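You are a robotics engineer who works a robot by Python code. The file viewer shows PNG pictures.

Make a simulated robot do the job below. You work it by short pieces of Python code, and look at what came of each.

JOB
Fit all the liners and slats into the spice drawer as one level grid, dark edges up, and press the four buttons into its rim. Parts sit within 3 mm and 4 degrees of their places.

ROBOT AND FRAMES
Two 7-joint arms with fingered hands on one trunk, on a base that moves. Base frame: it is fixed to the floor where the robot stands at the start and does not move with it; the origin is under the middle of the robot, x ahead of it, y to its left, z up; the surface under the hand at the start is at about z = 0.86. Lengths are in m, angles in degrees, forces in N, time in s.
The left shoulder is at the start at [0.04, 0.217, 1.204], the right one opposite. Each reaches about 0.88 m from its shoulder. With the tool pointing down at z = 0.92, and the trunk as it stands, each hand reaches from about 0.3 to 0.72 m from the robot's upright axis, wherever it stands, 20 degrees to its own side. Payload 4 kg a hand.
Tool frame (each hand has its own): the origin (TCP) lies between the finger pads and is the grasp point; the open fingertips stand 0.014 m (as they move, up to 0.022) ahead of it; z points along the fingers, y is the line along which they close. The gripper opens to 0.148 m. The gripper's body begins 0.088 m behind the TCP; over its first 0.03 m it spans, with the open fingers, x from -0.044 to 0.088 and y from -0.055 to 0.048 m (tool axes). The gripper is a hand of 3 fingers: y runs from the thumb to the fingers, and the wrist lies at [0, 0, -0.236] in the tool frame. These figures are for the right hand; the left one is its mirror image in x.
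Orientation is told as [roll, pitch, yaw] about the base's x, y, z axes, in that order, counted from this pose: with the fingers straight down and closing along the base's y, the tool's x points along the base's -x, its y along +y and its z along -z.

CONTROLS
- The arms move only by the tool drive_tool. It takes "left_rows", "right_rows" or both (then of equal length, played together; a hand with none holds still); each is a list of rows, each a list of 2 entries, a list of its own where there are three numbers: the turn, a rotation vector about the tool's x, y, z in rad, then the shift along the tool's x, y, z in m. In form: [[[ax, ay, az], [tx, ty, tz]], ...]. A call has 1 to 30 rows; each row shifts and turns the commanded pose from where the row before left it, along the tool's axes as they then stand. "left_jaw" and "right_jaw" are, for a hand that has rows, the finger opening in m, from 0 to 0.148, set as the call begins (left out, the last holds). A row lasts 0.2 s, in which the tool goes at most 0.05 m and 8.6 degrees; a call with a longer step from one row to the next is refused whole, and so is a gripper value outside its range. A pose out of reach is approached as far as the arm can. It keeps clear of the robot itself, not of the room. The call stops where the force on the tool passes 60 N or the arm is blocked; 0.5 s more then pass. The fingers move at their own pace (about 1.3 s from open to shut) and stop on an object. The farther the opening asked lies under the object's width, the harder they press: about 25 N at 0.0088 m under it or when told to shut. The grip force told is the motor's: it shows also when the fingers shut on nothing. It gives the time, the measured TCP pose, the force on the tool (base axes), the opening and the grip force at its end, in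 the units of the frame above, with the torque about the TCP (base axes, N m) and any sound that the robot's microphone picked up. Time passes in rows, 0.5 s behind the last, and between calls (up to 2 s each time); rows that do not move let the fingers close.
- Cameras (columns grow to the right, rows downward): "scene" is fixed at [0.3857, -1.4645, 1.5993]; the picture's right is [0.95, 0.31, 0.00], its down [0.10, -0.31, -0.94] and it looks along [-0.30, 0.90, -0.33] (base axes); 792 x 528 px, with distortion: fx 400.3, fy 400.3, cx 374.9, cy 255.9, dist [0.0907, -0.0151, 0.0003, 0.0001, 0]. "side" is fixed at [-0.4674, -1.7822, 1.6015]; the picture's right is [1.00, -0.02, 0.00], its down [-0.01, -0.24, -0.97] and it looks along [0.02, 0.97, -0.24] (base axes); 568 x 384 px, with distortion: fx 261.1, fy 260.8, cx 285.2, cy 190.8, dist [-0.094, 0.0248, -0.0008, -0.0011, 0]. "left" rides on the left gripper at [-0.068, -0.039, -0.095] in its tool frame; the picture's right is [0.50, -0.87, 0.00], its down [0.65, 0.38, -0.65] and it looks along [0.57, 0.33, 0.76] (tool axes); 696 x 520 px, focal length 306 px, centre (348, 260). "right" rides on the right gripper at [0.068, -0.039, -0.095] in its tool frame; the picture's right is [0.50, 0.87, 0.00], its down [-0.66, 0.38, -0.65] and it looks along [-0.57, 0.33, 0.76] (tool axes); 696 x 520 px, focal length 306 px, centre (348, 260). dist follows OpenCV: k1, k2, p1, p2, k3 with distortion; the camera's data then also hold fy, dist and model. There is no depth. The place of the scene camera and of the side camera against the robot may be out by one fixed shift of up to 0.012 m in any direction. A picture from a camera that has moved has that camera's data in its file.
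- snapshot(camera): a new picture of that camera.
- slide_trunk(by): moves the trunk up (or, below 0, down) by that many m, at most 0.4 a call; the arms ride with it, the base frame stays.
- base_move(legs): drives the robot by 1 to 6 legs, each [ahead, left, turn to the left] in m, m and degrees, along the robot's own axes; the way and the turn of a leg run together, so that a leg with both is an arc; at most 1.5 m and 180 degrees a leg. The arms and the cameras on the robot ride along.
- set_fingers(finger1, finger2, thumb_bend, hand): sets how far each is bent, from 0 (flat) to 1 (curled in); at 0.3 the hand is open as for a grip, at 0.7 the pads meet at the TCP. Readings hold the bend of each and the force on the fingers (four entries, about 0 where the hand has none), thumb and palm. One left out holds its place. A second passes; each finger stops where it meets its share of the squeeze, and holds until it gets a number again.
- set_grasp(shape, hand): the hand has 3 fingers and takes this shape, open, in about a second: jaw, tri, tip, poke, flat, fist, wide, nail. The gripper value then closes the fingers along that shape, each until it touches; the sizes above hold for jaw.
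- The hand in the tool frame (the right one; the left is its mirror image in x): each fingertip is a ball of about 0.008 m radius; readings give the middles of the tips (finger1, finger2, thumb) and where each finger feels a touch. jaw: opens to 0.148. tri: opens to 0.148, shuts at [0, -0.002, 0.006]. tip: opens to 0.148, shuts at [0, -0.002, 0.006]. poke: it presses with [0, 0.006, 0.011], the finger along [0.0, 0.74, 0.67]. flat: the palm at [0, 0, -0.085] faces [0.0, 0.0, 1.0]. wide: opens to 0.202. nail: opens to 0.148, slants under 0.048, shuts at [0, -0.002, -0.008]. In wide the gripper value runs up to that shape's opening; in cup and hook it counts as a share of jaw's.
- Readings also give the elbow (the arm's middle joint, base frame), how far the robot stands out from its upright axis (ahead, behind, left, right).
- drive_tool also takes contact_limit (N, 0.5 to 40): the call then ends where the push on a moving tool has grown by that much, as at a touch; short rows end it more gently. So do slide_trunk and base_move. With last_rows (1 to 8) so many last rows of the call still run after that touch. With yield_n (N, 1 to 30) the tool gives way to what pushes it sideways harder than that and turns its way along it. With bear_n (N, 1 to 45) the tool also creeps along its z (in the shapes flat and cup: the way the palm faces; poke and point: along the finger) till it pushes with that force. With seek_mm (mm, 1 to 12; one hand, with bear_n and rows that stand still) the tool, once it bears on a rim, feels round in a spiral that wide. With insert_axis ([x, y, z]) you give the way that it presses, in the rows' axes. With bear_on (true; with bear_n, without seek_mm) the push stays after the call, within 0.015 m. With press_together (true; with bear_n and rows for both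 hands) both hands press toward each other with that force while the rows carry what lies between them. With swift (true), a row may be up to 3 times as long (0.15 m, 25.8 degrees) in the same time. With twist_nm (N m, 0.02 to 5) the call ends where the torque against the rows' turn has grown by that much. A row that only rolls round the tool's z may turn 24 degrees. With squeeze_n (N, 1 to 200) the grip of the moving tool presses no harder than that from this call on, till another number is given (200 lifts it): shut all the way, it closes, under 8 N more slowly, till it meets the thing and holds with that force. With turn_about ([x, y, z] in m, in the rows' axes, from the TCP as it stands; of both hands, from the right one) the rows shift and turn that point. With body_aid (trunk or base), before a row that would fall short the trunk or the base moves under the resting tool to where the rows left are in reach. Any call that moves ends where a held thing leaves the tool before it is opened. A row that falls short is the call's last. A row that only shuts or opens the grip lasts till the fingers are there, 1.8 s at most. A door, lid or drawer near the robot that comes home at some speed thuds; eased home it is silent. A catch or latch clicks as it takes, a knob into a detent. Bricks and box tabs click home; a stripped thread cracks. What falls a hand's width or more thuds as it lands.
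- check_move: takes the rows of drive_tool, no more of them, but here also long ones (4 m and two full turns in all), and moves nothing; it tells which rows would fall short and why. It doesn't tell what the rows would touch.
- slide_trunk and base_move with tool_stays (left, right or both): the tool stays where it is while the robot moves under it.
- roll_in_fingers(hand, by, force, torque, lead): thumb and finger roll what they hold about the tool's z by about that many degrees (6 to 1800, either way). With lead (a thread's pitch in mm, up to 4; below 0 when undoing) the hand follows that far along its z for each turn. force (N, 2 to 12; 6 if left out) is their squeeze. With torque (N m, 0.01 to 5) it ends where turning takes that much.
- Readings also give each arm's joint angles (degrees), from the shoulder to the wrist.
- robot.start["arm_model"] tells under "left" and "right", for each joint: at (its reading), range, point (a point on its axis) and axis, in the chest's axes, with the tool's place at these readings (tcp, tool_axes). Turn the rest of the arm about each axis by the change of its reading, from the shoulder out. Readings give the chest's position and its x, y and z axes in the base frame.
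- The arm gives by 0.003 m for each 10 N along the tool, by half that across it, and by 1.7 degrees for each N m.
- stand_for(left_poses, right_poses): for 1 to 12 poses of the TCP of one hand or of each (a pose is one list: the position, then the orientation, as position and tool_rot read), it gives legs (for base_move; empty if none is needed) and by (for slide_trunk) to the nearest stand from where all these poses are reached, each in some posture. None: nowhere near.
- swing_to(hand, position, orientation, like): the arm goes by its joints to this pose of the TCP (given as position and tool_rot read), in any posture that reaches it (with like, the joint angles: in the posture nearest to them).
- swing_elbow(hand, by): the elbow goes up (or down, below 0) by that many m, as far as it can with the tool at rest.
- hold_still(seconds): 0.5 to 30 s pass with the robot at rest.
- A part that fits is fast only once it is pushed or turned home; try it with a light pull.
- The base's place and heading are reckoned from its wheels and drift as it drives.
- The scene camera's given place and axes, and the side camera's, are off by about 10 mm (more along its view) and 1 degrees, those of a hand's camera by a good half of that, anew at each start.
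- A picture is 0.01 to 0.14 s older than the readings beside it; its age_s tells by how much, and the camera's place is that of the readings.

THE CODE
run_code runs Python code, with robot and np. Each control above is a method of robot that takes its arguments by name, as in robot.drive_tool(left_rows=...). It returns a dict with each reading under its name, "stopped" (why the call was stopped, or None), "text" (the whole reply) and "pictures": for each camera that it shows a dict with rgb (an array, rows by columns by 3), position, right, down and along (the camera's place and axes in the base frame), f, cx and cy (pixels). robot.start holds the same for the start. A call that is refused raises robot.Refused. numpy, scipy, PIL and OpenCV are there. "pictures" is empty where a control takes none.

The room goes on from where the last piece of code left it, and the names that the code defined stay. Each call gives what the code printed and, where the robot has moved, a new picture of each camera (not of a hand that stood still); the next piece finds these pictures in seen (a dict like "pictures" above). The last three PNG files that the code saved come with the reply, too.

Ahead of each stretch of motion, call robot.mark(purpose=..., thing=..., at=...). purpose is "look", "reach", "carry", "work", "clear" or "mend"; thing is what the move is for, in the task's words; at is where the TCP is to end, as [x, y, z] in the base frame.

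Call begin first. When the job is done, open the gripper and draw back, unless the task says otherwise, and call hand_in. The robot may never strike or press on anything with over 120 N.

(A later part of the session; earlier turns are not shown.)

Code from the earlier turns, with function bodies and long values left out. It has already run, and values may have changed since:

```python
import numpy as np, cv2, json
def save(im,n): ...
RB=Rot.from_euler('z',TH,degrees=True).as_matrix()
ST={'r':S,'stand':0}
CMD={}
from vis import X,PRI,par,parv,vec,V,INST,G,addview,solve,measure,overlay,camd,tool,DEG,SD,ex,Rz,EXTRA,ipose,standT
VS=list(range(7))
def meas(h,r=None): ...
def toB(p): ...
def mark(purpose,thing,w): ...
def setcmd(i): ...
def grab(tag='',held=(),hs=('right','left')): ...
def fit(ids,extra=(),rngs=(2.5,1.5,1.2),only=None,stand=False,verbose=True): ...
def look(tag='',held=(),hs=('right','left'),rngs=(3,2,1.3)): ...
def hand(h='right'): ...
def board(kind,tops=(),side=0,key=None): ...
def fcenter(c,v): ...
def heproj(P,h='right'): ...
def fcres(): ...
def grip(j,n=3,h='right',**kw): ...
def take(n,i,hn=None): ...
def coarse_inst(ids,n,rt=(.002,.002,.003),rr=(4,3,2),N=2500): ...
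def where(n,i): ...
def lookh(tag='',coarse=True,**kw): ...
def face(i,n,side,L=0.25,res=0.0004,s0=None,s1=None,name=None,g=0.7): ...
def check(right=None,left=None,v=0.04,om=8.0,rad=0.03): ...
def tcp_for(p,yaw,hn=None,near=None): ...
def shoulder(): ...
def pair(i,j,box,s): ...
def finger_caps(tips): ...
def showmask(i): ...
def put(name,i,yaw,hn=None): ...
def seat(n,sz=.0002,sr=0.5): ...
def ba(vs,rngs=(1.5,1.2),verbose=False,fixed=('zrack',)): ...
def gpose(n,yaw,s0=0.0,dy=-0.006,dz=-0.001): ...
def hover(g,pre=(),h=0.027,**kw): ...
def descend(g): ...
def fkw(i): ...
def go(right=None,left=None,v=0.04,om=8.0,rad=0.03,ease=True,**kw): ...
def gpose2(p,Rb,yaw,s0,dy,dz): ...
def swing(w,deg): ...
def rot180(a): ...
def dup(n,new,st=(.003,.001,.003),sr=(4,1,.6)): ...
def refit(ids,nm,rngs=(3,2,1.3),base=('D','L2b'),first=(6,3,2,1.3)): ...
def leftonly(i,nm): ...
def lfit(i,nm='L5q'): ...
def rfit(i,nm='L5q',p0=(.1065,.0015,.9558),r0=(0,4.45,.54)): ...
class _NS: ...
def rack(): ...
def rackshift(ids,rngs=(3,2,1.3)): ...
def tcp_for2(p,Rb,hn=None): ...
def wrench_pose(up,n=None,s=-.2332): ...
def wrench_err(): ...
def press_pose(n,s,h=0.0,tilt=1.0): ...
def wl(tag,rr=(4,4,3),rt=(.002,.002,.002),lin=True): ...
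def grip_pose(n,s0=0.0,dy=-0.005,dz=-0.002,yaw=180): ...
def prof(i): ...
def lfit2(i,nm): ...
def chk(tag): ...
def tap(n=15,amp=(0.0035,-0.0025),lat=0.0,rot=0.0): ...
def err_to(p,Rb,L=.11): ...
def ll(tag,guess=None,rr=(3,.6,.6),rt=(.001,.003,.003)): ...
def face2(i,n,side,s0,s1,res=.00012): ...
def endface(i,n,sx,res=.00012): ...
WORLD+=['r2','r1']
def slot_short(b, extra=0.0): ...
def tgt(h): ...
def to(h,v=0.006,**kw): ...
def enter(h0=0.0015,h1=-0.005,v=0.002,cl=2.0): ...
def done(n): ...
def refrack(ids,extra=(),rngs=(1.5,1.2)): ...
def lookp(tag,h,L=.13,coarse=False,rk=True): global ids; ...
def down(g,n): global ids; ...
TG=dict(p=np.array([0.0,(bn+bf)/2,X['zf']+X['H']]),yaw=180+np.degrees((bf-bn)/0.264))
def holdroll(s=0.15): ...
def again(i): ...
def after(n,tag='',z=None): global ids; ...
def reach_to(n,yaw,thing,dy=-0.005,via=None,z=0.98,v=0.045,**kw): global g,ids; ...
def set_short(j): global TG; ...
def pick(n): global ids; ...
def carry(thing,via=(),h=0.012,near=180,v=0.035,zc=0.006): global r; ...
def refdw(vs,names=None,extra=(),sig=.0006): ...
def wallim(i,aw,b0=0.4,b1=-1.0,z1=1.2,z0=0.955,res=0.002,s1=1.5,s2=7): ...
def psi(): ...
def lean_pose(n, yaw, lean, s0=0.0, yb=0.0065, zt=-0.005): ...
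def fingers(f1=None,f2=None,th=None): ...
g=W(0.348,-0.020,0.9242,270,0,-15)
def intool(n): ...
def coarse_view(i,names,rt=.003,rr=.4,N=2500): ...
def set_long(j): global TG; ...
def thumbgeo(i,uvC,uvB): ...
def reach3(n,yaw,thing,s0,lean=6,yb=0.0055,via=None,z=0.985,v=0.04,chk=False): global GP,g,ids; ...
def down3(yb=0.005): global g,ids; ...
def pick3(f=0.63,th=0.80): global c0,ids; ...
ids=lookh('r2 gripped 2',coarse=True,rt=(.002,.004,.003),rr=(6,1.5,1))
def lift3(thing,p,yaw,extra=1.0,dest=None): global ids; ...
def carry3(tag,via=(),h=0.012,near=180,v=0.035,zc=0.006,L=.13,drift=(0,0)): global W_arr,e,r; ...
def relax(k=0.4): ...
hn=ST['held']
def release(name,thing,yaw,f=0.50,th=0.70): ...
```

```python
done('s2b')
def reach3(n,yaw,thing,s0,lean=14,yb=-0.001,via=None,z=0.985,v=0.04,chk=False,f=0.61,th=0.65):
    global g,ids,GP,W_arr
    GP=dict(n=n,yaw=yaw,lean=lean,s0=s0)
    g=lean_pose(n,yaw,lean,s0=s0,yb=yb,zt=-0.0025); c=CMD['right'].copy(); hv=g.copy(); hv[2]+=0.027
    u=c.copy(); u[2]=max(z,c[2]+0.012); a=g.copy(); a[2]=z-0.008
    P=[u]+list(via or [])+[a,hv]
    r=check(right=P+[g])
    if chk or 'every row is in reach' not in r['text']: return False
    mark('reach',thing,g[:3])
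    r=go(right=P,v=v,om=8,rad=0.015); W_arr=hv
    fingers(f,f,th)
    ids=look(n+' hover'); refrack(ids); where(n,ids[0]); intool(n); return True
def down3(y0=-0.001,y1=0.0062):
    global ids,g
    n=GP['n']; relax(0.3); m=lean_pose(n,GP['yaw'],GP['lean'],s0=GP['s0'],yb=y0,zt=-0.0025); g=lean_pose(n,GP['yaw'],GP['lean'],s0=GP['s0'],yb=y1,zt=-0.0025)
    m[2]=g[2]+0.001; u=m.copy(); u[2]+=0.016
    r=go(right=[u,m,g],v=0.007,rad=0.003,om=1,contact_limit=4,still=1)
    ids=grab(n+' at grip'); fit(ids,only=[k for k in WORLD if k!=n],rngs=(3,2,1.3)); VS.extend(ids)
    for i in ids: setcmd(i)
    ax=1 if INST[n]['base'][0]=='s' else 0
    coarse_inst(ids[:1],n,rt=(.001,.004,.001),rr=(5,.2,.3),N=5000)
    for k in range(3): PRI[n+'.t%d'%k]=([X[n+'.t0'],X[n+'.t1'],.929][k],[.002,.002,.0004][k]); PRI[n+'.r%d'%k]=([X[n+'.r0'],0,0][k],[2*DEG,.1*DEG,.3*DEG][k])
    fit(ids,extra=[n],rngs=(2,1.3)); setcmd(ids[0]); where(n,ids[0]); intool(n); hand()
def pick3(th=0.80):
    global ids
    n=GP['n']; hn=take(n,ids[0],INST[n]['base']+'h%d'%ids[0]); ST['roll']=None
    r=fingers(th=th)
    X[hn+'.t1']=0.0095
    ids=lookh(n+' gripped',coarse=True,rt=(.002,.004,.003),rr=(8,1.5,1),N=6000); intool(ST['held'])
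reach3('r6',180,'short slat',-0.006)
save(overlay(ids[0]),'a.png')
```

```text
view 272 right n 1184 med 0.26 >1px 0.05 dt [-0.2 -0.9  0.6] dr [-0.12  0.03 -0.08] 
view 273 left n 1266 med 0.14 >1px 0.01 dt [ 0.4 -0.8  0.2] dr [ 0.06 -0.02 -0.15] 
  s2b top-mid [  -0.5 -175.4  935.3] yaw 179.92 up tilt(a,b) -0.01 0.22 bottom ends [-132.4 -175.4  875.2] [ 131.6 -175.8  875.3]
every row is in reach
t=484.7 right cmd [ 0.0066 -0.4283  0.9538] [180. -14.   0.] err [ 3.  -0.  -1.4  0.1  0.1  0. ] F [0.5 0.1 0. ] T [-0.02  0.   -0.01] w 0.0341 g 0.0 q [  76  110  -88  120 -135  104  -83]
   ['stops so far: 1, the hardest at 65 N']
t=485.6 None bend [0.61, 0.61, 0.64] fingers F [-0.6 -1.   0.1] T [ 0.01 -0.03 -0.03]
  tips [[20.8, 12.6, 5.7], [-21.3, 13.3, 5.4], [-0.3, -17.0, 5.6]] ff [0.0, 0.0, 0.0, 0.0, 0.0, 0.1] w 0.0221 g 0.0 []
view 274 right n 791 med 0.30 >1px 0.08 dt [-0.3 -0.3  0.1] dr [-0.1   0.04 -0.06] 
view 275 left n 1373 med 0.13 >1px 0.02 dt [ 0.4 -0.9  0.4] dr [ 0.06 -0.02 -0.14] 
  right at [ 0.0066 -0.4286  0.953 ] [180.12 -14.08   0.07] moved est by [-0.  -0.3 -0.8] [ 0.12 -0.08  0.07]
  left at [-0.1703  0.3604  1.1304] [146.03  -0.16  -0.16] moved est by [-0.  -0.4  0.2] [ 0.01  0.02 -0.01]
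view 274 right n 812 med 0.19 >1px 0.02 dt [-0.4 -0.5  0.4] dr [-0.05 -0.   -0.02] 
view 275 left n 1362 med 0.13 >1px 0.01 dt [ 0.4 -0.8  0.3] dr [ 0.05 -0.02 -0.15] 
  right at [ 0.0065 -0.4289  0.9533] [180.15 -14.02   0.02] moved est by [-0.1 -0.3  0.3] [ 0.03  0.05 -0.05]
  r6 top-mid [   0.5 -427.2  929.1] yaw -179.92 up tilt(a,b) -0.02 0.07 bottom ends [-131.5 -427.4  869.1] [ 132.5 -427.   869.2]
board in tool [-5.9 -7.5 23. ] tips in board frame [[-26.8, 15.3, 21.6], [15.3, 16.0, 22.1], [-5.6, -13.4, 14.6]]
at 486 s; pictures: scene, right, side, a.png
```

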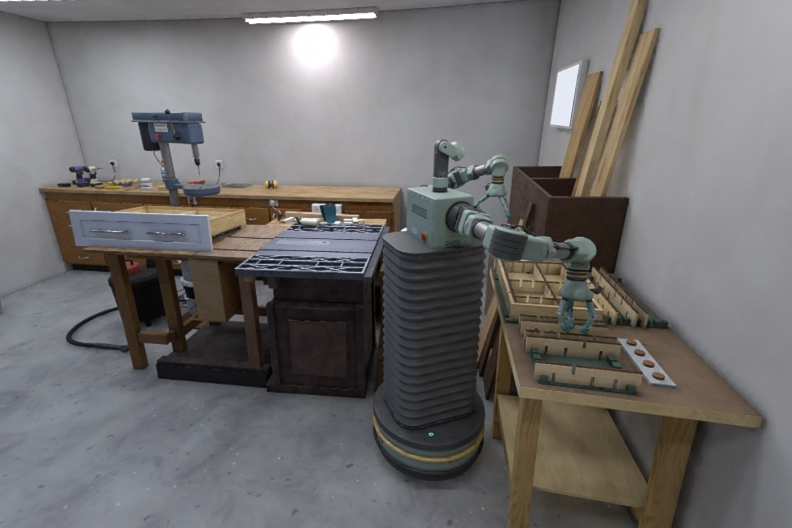

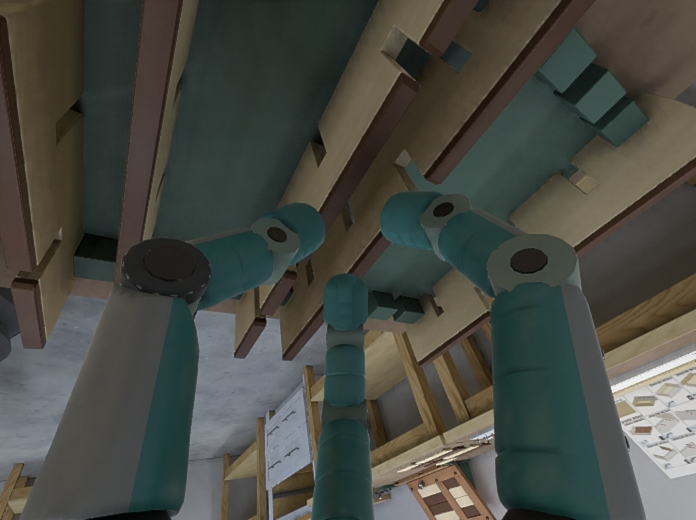

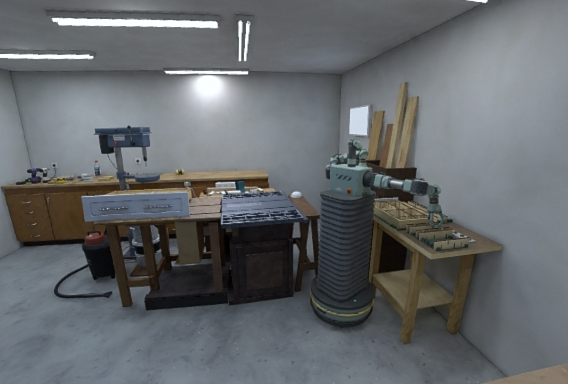

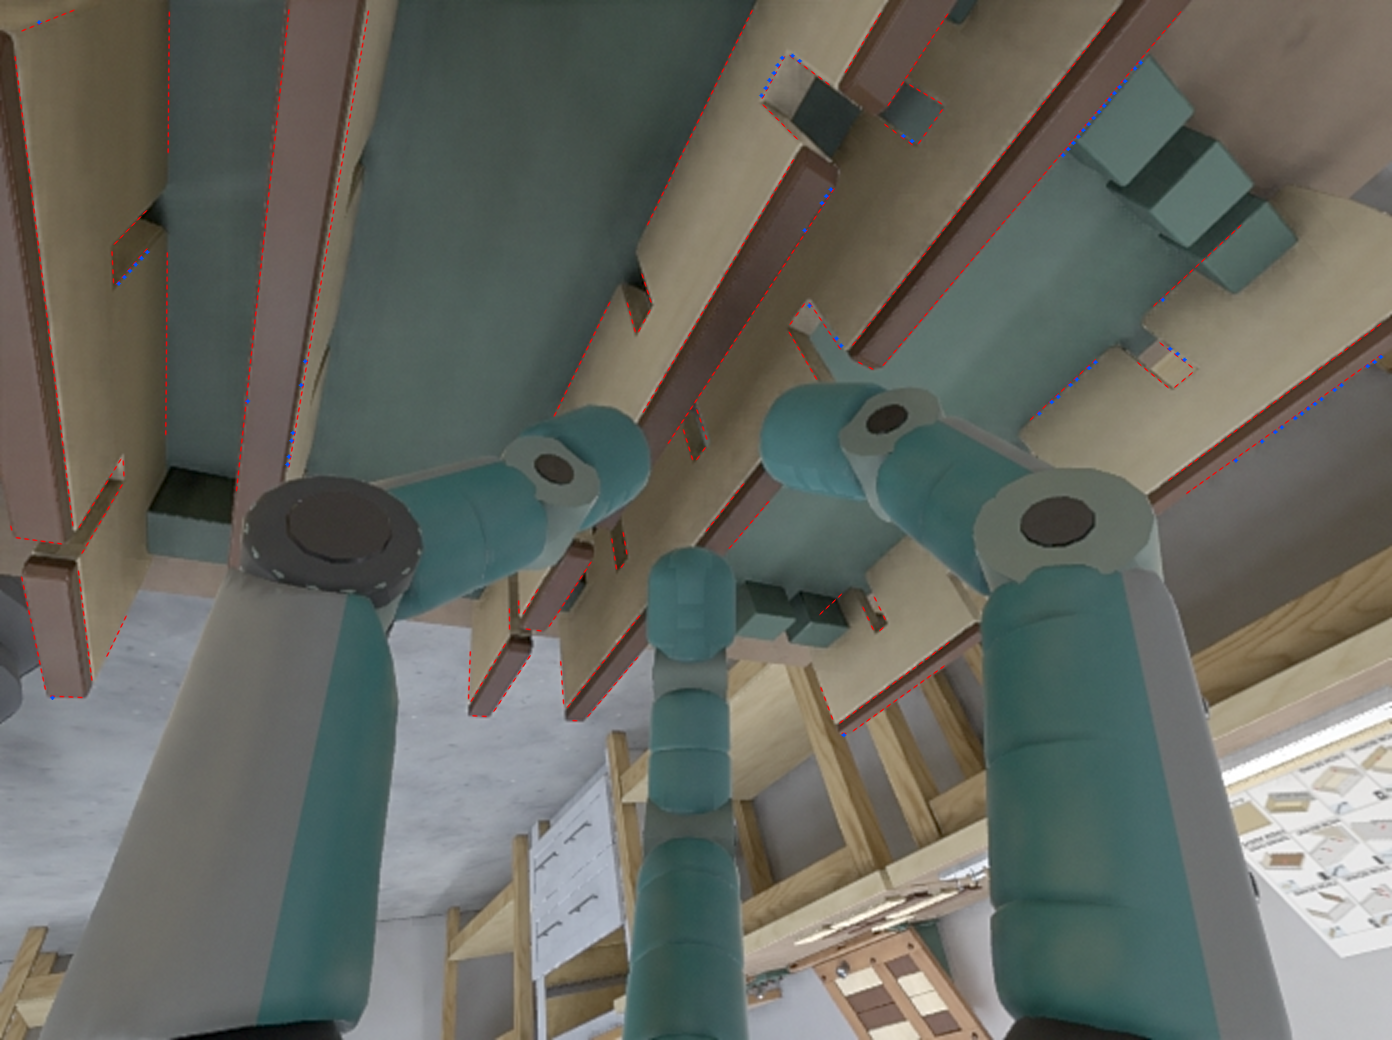

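```python
down3()
p_,R_=tool(ids[0]); q_,Q_=ipose(GP['n'],ids[0]); t_=R_.T@(q_-p_)
if abs(t_[1]-0.003)<0.003 and abs(t_[2]+0.0025)<0.003: pick3()
save(overlay(ids[0]),'a.png')
```

```text
t=487.6 right cmd [ 0.0065 -0.4217  0.9252] [180. -14.   0.] err [ 1.2 -0.8 -2.4  0.1 -0.   0. ] F [-0.1  0.9 -0.5] T [-0.03  0.03 -0.01] w 0.0219 g 0.7 q [  76  109  -94  120 -135   98  -77]
   ['stops so far: 1, the hardest at 65 N']
view 276 right n 462 med 0.29 >1px 0.11 dt [-0.8  0.3  0.5] dr [ 0.    0.1  -0.03] 
view 277 left n 1315 med 0.13 >1px 0.02 dt [ 0.3 -0.8  0.3] dr [ 0.05 -0.02 -0.15] 
  right at [ 0.0071 -0.423   0.9247] [180.15 -14.02   0.1 ] moved est by [ 0.6 -1.3 -0.5] [ 0.15 -0.02  0.1 ]
  left at [-0.1703  0.3605  1.1304] [146.02  -0.17  -0.16] moved est by [ 0.1  0.  -0.1] [-0.01 -0.01  0.01]
  coarse r6 [-0.8 -3.2 -0.3] [4.16 0.02 0.02] score 0.70
view 276 right n 815 med 0.24 >1px 0.02 dt [-1.6  0.4  0.7] dr [ 0.09  0.14 -0.11] 
view 277 left n 1353 med 0.13 >1px 0.02 dt [ 0.3 -0.8  0.3] dr [ 0.05 -0.01 -0.15] 
  right at [ 0.0062 -0.423   0.9249] [180.07 -13.93   0.16] moved est by [-0.9  0.1  0.2] [-0.08  0.09  0.06]
  r6 top-mid [   0.7 -423.8  929.1] yaw -179.93 up tilt(a,b) -0.01 4.18 bottom ends [-131.3 -428.3  869.3] [ 132.7 -428.   869.3]
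board in tool [-5.5  1.8 -3.9] tips in board frame [[-27.7, 12.0, -7.3], [15.8, 12.9, -7.1], [-5.2, -16.9, -12.5]]
  tips [[22.2, 12.4, 5.3], [-21.3, 13.3, 5.4], [-0.3, -17.0, 5.6]] ff [0.3, 0.1, 0.1, 0.0, 0.1, 0.0] w 0.0219 g 0.7 []
t=488.8 None bend [0.59, 0.59, 0.78] fingers F [ 0.5  1.2 -0.9] T [ 0.03 -0.02  0.  ]
  tips [[21.6, 18.6, 6.8], [-20.8, 17.9, 5.6], [0.6, 0.4, 2.1]] ff [11.0, 11.3, 0.0, 0.0, 23.5, 0.0] w 0.0129 g 23.1 [('right_touch', [[0.0216, 0.0126, 0.0044], [-0.0203, 0.0138, 0.005], [0.0, 0.0053, 0.0037]])]
view 278 right n 534 med 0.26 >1px 0.09 dt [-1.   0.2  0.8] dr [ 0.05 -0.02 -0.  ] 
view 279 left n 1297 med 0.13 >1px 0.02 dt [ 0.4 -0.8  0.3] dr [ 0.05 -0.02 -0.15] 
  right at [ 0.006  -0.4219  0.9251] [180.22 -13.9   -0.01] moved est by [-0.2  1.1  0.2] [ 0.16  0.03 -0.17]
  left at [-0.1703  0.3607  1.1303] [146.03  -0.19  -0.16] moved est by [-0.   0.2 -0.1] [ 0.01 -0.01 -0.  ]
  coarse s6h278 [0.2 0.3 0.2] [-7.73 -0.34  0.13] score 0.70
view 278 right n 780 med 0.20 >1px 0.03 dt [-1.   0.1  0.9] dr [ 0.06 -0.01  0.01] 
view 279 left n 1323 med 0.14 >1px 0.01 dt [ 0.3 -0.8  0.3] dr [ 0.05 -0.02 -0.15] 
  right at [ 0.006  -0.4219  0.9251] [180.23 -13.89   0.  ] moved est by [-0. -0.  0.] [0.01 0.01 0.01]
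s6h278.t0=-5.77(0.03)  s6h278.t1=10.06(0.05)  s6h278.t2=-3.46(0.11)  s6h278.r0=-8.01(0.07)  s6h278.r1=-0.76(0.06)  s6h278.r2=-0.00(0.04)
  s6h278 top-mid [   0.2 -430.9  930.9] yaw -179.76 up tilt(a,b) 0.66 -3.85 bottom ends [-132.4 -427.4  872.5] [ 131.5 -426.3  869.5]
  pts {'right': 275, 'left': 38}
board in tool [-5.8 10.1 -3.5] tips in board frame [[-27.4, 11.3, -6.9], [15.0, 10.2, -6.4], [-6.5, -7.5, -8.2]]
at 489 s; pictures: scene, right, side, a.png
```

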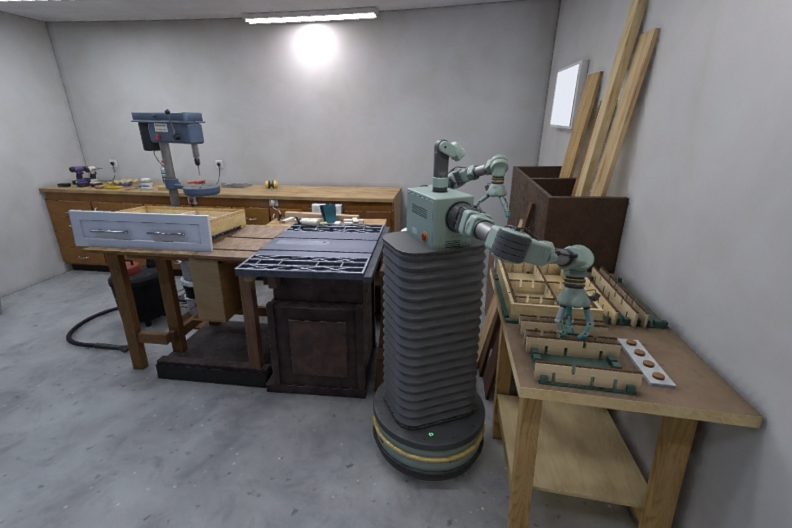

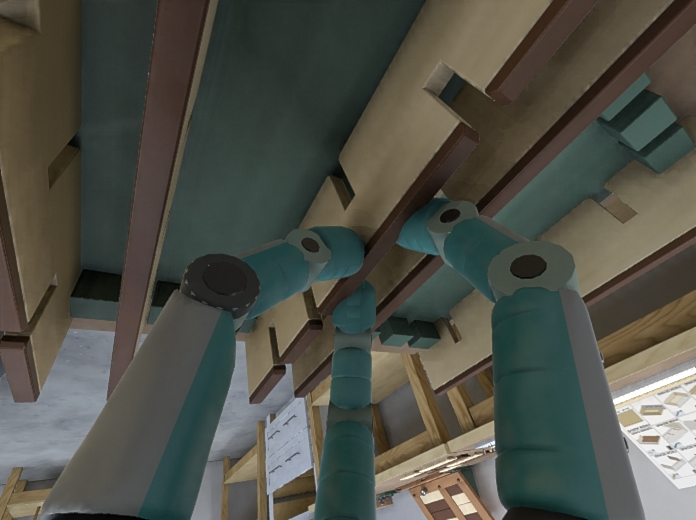

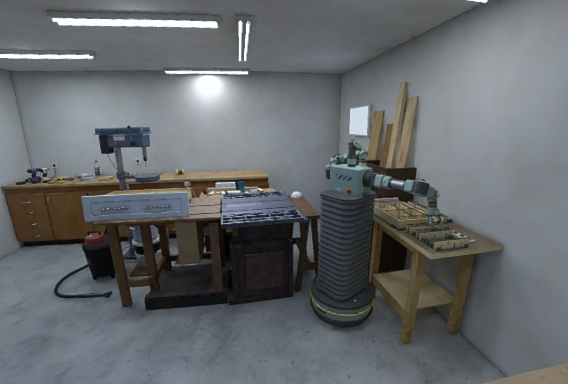

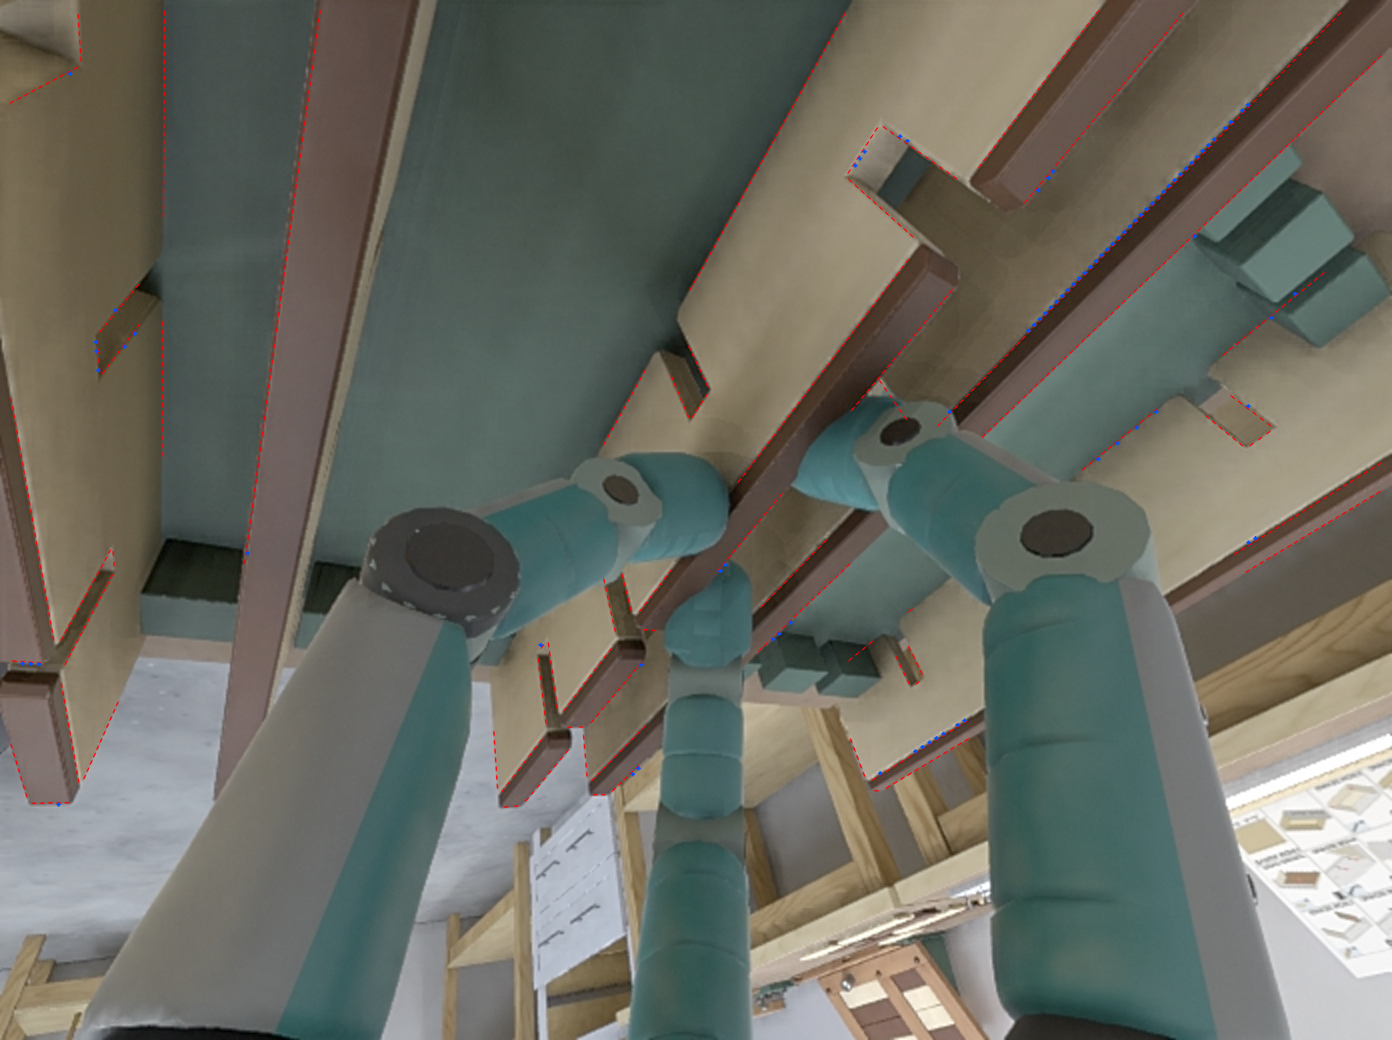

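```python
def lift3(thing,p,yaw,lean=15.0,dest=None):
    global ids
    F=np.array(ST['r']['right_mean force'] if 'right_mean force' in ST['r'] else ST['r']['right_force'])@RB
    Rs,ts=standT(ST['stand']); F=Rs@F; CMD['right'][:2]-=np.where(np.abs(F[:2])>1.0,F[:2],0)*0.0005
    hn=ST['held']; q,Q=ipose(hn,ids[0]); p=np.array(p,float); ax=Q[:,0]; p=p+ax*((q-p)@ax); p[2]=max(q[2],0.929)+0.0005
    w=tcp_for(p,yaw); k=4+int(np.argmax(np.abs(w[4:]))); d=lean-abs(w[k])
    for sg in (1,-1):
        r0=X[hn+'.r0']; X[hn+'.r0']=r0+sg*d*DEG; w2=tcp_for(p,yaw)
        if abs(abs(w2[k])-lean)<0.3: w=w2; break
        X[hn+'.r0']=r0
    u=w.copy(); u[2]+=0.028
    mark('carry',thing,dest)
    r=go(right=[w,u],v=0.007,om=2.5,rad=0.002,contact_limit=8); hand(); return not r['stopped']
set_short(6)
if lift3('short slat',[0.0004,-0.4272,0.929],180,dest=[0.006,0.177,0.953]):
    carry3('s6 above',v=0.04)
    save(overlay(ids[0]),'a.png'); save(overlay(ids[1],(200,130,560,410),4),'b.png')
```

```text
target {'p': array([-0.0002,  0.1684,  0.9355]), 'yaw': np.float64(179.96954937366584)} 0.168483780072055 0.16834134780344973
t=490.8 right cmd [ 0.006  -0.4184  0.9535] [179.93 -15.    -0.58] err [ 1.   0.1 -1.9 -0.5  0.3  0. ] F [-0.1  0.2 -0.9] T [ 0.01 -0.05 -0.02] w 0.0122 g 25.5 q [  74  110  -87  122 -136  104  -79]
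   ['stops so far: 1, the hardest at 65 N']
  tips [[21.6, 18.6, 6.8], [-20.8, 17.9, 5.6], [-0.2, 1.1, 0.6]] ff [12.6, 12.9, 0.1, 0.0, 25.5, 0.1] w 0.0122 g 25.5 [('right_touch', [[0.0219, 0.0143, 0.0046], [-0.0212, 0.0142, 0.005], [0.0003, 0.0063, 0.0026]])]
t=495.8 right cmd [0.0056 0.1772 1.002 ] [179.9  -15.    -0.57] err [ 4.2  2.1 -0.2 -0.5  0.2 -0.1] F [-0.1 -0.3 -0.6] T [ 0.01 -0.03  0.  ] w 0.0123 g 22.0 q [  90   15  -90   88 -136  133  -36]
   ['stops so far: 1, the hardest at 65 N']
  tips [[21.6, 18.6, 6.8], [-20.8, 17.9, 5.6], [-0.2, 1.1, 0.6]] ff [11.1, 11.2, 0.1, 0.0, 22.3, 0.1] w 0.0123 g 22.0 [('right_touch', [[0.0211, 0.0133, 0.0062], [-0.021, 0.0126, 0.0052], [0.0003, 0.0047, 0.0037]])]
view 280 right n 1132 med 0.31 >1px 0.04 dt [-0.   0.6  0.7] dr [-0.03 -0.05 -0.09] 
view 281 left n 983 med 0.14 >1px 0.02 dt [1.3 0.1 1.1] dr [-0.03 -0.09 -0.15] 
  right at [0.0095 0.1773 1.0024] [179.45 -14.95  -0.61] moved est by [-0.3 -2.1  0.6] [ 0.03 -0.14  0.01]
  left at [-0.1712  0.3624  1.1303] [146.03  -0.24  -0.19] moved est by [-0.9  1.7  0. ] [-0.   -0.05 -0.03]
  coarse s6h280 [-0.6 -0.3  0.6] [-0.24 -0.33 -0.27] score 0.71
view 280 right n 1390 med 0.28 >1px 0.02 dt [-0.1  0.6  0.7] dr [-0.03 -0.05 -0.08] 
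view 281 left n 1071 med 0.14 >1px 0.01 dt [1.3 0.1 1. ] dr [-0.03 -0.1  -0.15] 
  right at [0.0095 0.1773 1.0024] [179.46 -14.95  -0.61] moved est by [-0.  0.  0.] [ 0.01  0.   -0.  ]
s6h280.t0=-5.25(0.04)  s6h280.t1=9.97(0.05)  s6h280.t2=-3.99(0.10)  s6h280.r0=-5.45(0.07)  s6h280.r1=-0.84(0.06)  s6h280.r2=-0.09(0.04)
  s6h280 top-mid [   4.1  168.7 1008.8] yaw 179.46 up tilt(a,b) -0.09 -0.25 bottom ends [-127.8  170.2  948.6] [136.2 167.7 949. ]
  pts {'right': 287, 'left': 95}
view 280 right n 1418 med 0.28 >1px 0.03 dt [-0.1  0.6  0.7] dr [-0.03 -0.05 -0.08] 
view 281 left n 1078 med 0.14 >1px 0.02 dt [1.3 0.1 1. ] dr [-0.03 -0.1  -0.14] 
  right at [0.0095 0.1773 1.0024] [179.46 -14.94  -0.61] moved est by [0. 0. 0.] [0. 0. 0.]
  err top-mid [4.3 0.3 0.8] bottom -s [ 4.4 -0.6  1. ] +s [4.4 1.7 0.7] rot [ 0.26 -0.08 -0.52]
s6h280.t0=-5.27(0.04)  s6h280.t1=9.98(0.05)  s6h280.t2=-3.96(0.10)  s6h280.r0=-5.46(0.07)  s6h280.r1=-0.85(0.06)  s6h280.r2=-0.09(0.04)
at 496 s; pictures: scene, right, side, a.png, b.png
```

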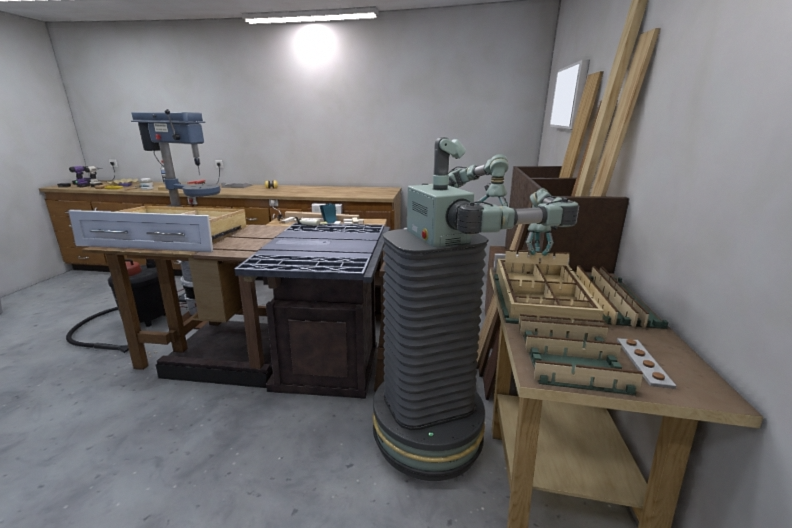

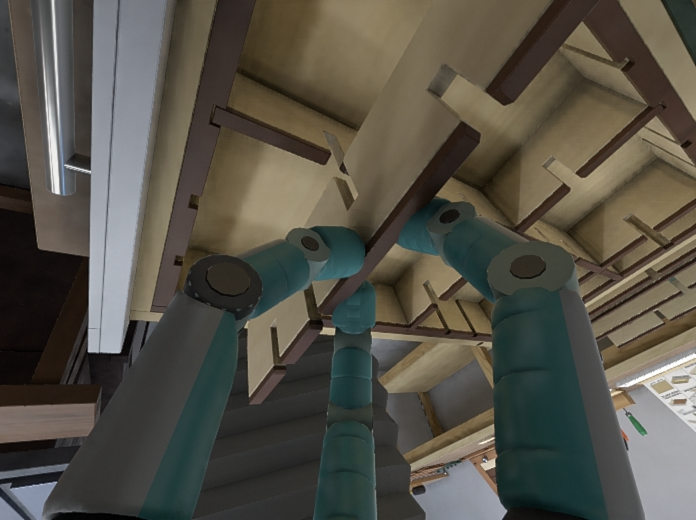

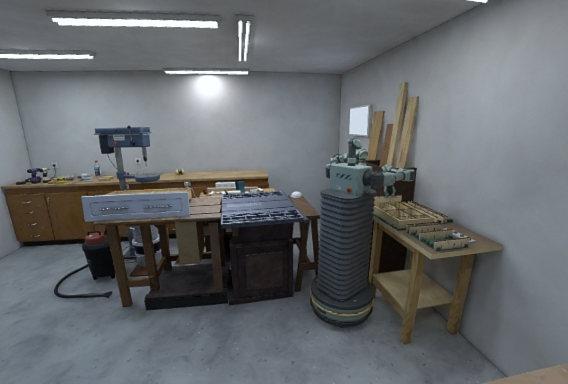

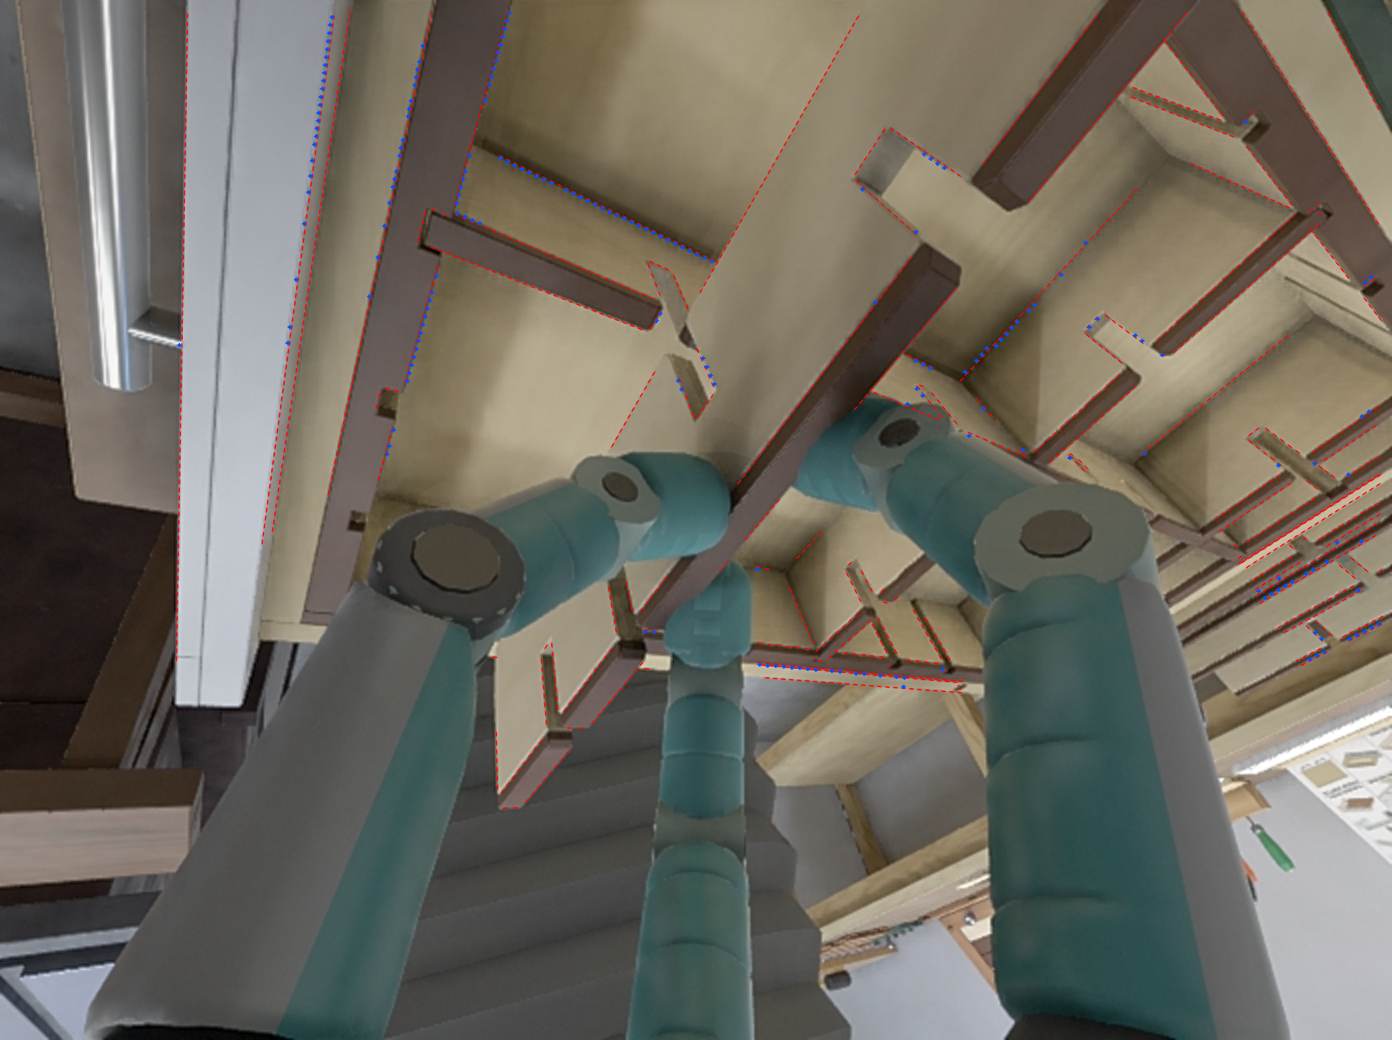

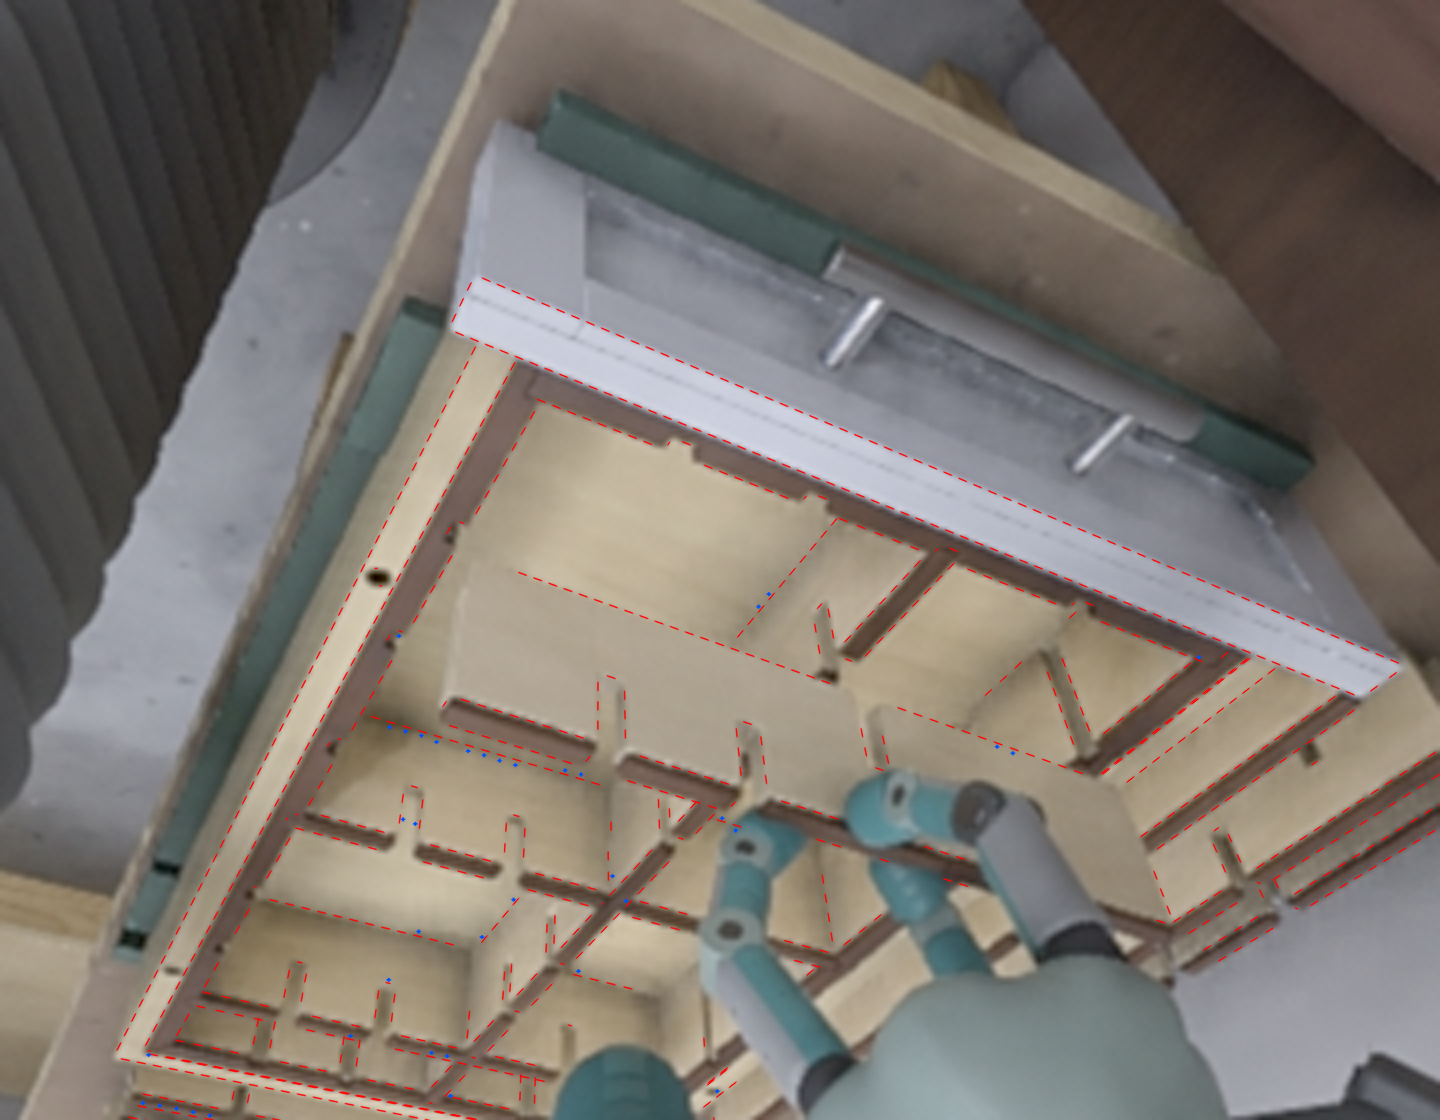

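```python
refdw([272,273]+ids,extra=[ST['held']],sig=.0003); setcmd(ids[0]); set_short(6)
e=err_to(tgt(0.012),Rz(TG['yaw']*DEG),L=.13)
relax(0.3)
r=to(0.0025,v=0.005)
e=lookp('s6 2mm',0.0025)
```

```text
view 272 right n 1286 med 0.22 >1px 0.04 dt [-0.6 -0.7  0.6] dr [-0.14  0.03 -0.06] 
view 273 left n 1265 med 0.13 >1px 0.01 dt [ 0.3 -0.8  0.5] dr [ 0.08 -0.01 -0.15] 
view 280 right n 1486 med 0.23 >1px 0.01 dt [0.1 0.5 0.8] dr [-0.02  0.   -0.13] 
view 281 left n 1073 med 0.14 >1px 0.01 dt [1.3 0.  1.3] dr [-0.01 -0.08 -0.15] 
  L2b [-133.84    0.85  935.49] [ 0.54 -0.01  0.04] change [-0.12  0.18  0.61] [-0.03 -0.03  0.09] sd [np.float64(0.08), np.float64(0.08)]
  L5b [133.98   0.69 935.5 ] [-0.15  0.    0.01] change [-0.12  0.15  0.33] [ 0.02 -0.    0.05] sd [np.float64(0.06), np.float64(0.14)]
  s3b [  -0.56 -233.08  935.32] [ 0.88 -0.01  0.1 ] change [-0.35  0.39 -0.22] [-0.44 -0.    0.08] sd [np.float64(0.05), np.float64(0.1)]
  s7b [ -0.48 233.73 935.37] [-0.1  -0.    0.02] change [-0.14 -0.28 -0.16] [-0.11 -0.    0.02] sd [np.float64(0.17), np.float64(0.04)]
  s4b [ -0.4   -7.54 935.41] [ 0.76 -0.   -0.  ] change [ 0.45 -0.04  0.13] [ 0.45 -0.01  0.02] sd [np.float64(0.08), np.float64(0.15)]
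  L6b [ 15.81   0.41 935.52] [ 0.31  0.03 -0.08] change [0.01 0.18 0.1 ] [ 0.83  0.03 -0.09] sd [np.float64(0.05), np.float64(0.07)]
  s2b [  -0.83 -175.13  935.35] [ 0.28  0.02 -0.06] change [-0.38  0.23  0.08] [0.06 0.01 0.02] sd [np.float64(0.06), np.float64(0.08)]
  right at [0.0097 0.1772 1.0025] [179.41 -14.94  -0.55] moved est by [ 0.2 -0.1  0.1] [-0.04  0.01  0.06]
target {'p': array([-0.0002,  0.1686,  0.9355]), 'yaw': np.float64(179.96508444774497)} 0.16865950944974262 0.16849619256874604
  err top-mid [4.4 0.  0.9] bottom -s [ 4.4 -1.   1. ] +s [4.5 1.5 0.8] rot [ 0.28 -0.04 -0.55]
t=497.2 right cmd [0.0052 0.1772 0.9921] [179.97 -15.21  -0.66] err [ 2.7  2.4 -0.8 -0.   0.3 -0. ] F [-0.  -0.1 -0.3] T [0.02 0.02 0.01] w 0.0119 g 27.3 q [  89   15  -90   88 -136  132  -35]
   ['stops so far: 1, the hardest at 65 N']
view 282 right n 1185 med 0.26 >1px 0.03 dt [ 0.3 -1.   0.3] dr [-0.09  0.    0.  ] 
view 283 left n 969 med 0.14 >1px 0.02 dt [ 1.3 -0.   1.1] dr [-0.01 -0.09 -0.14] 
  right at [0.0075 0.1771 0.9927] [179.91 -15.02  -0.67] moved est by [ 2.3 -0.1  0.6] [-0.07  0.19 -0.01]
  left at [-0.1712  0.3623  1.1305] [146.02  -0.22  -0.19] moved est by [-0.  -0.1  0.2] [-0.01  0.02  0.01]
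view 282 right n 1458 med 0.27 >1px 0.02 dt [ 0.4 -1.1  0.4] dr [-0.08  0.01 -0.01] 
view 283 left n 1048 med 0.14 >1px 0.01 dt [ 1.3 -0.   1.1] dr [-0.01 -0.09 -0.14] 
  right at [0.0075 0.177  0.9927] [179.9  -15.    -0.65] moved est by [ 0.  -0.1  0.1] [-0.01  0.01  0.01]
s6h282.t0=-5.30(0.05)  s6h282.t1=10.66(0.05)  s6h282.t2=-3.73(0.10)  s6h282.r0=-7.56(0.08)  s6h282.r1=-0.76(0.06)  s6h282.r2=0.05(0.04)
  s6h282 top-mid [  2.2 167.7 999. ] yaw -179.95 up tilt(a,b) -0.08 -2.29 bottom ends [-129.7  170.   938.9] [134.3 170.2 939.2]
  pts {'right': 285, 'left': 85}
view 282 right n 1475 med 0.27 >1px 0.03 dt [ 0.4 -1.1  0.4] dr [-0.08  0.01 -0.01] 
view 283 left n 1055 med 0.14 >1px 0.01 dt [ 1.3 -0.   1.1] dr [-0.01 -0.09 -0.14] 
  right at [0.0076 0.177  0.9927] [179.9  -15.    -0.65] moved est by [ 0. -0. -0.] [0. 0. 0.]
  err top-mid [ 2.3 -0.9  0.6] bottom -s [2.4 1.7 0.8] +s [2.4 1.3 0.4] rot [ 2.29 -0.09  0.09]
at 497 s; pictures: scene, right, side
```

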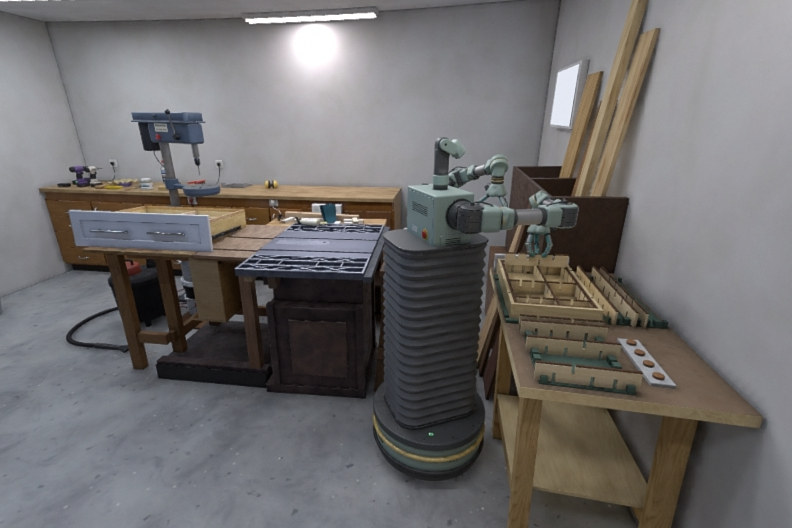

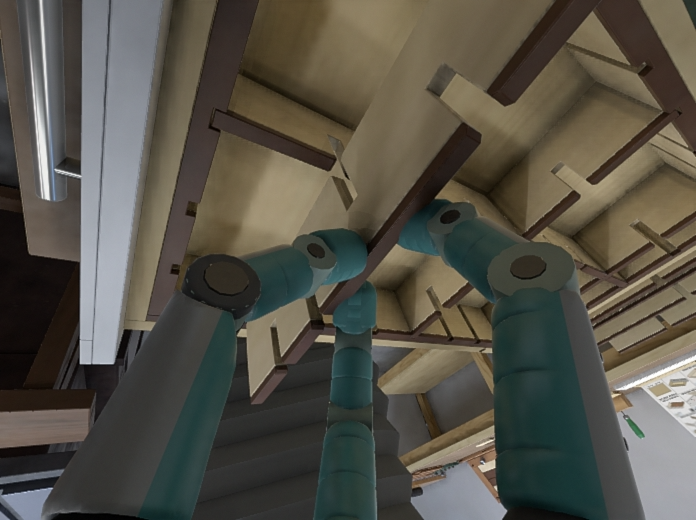

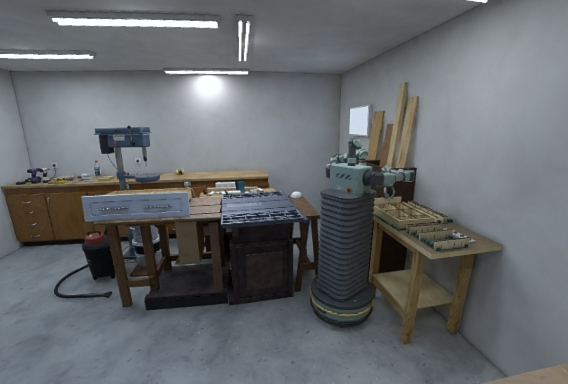

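```python
hn=ST['held']; X[hn+'.r0']+=0.3*DEG
r=to(0.0017,v=0.003); hand()
e=lookp('s6 1.5mm',0.0017)
```

```text
t=498.4 right cmd [0.0052 0.1777 0.991 ] [179.83 -17.    -0.54] err [-0.3  1.3 -0.1  0.2 -0.1  0. ] F [ 0.2 -0.3 -0.2] T [0.02 0.04 0.  ] w 0.0126 g 22.5 q [  90   13  -92   86 -136  133  -36]
   ['stops so far: 1, the hardest at 65 N']
  tips [[21.6, 18.6, 6.8], [-20.8, 17.9, 5.6], [-0.4, 0.8, 0.9]] ff [11.1, 11.3, 0.0, 0.1, 22.5, 0.1] w 0.0126 g 22.5 [('right_touch', [[0.0205, 0.0127, 0.0062], [-0.0208, 0.0133, 0.0049], [0.0001, 0.0049, 0.0046]])]
view 284 right n 1155 med 0.26 >1px 0.03 dt [-0.5 -0.6  0.9] dr [-0.1   0.07 -0.08] 
view 285 left n 953 med 0.15 >1px 0.02 dt [1.2 0.1 1.3] dr [-0.01 -0.09 -0.14] 
  right at [0.0048 0.178  0.9912] [179.97 -17.19  -0.45] moved est by [-0.4  0.3  0.2] [ 0.13 -0.2   0.08]
  left at [-0.1713  0.3625  1.1305] [146.03  -0.22  -0.19] moved est by [-0.1  0.2  0. ] [ 0. -0. -0.]
view 284 right n 1422 med 0.26 >1px 0.01 dt [-0.5 -0.7  1. ] dr [-0.1   0.08 -0.08] 
view 285 left n 1035 med 0.14 >1px 0.01 dt [1.2 0.1 1.1] dr [-0.02 -0.1  -0.14] 
  right at [0.0048 0.178  0.9912] [179.97 -17.19  -0.45] moved est by [ 0. -0.  0.] [-0.    0.    0.01]
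s6h284.t0=-5.32(0.05)  s6h284.t1=10.02(0.06)  s6h284.t2=-4.02(0.11)  s6h284.r0=-5.33(0.08)  s6h284.r1=-0.71(0.06)  s6h284.r2=-0.10(0.05)
  s6h284 top-mid [ -0.5 169.6 998. ] yaw 179.91 up tilt(a,b) 0.08 2.11 bottom ends [-132.6  167.6  938.2] [131.4 167.2 937.8]
  pts {'right': 290, 'left': 88}
view 284 right n 1451 med 0.26 >1px 0.03 dt [-0.5 -0.7  1. ] dr [-0.1   0.08 -0.08] 
view 285 left n 1043 med 0.14 >1px 0.02 dt [1.2 0.1 1.1] dr [-0.02 -0.1  -0.14] 
  right at [0.0048 0.178  0.9912] [179.97 -17.19  -0.44] moved est by [-0.  0. -0.] [ 0. -0.  0.]
  err top-mid [-0.3  1.   0.3] bottom -s [-0.4 -1.4  0.2] +s [-0.4 -1.1  0.6] rot [-2.12  0.1  -0.06]
at 498 s; pictures: scene, side
```

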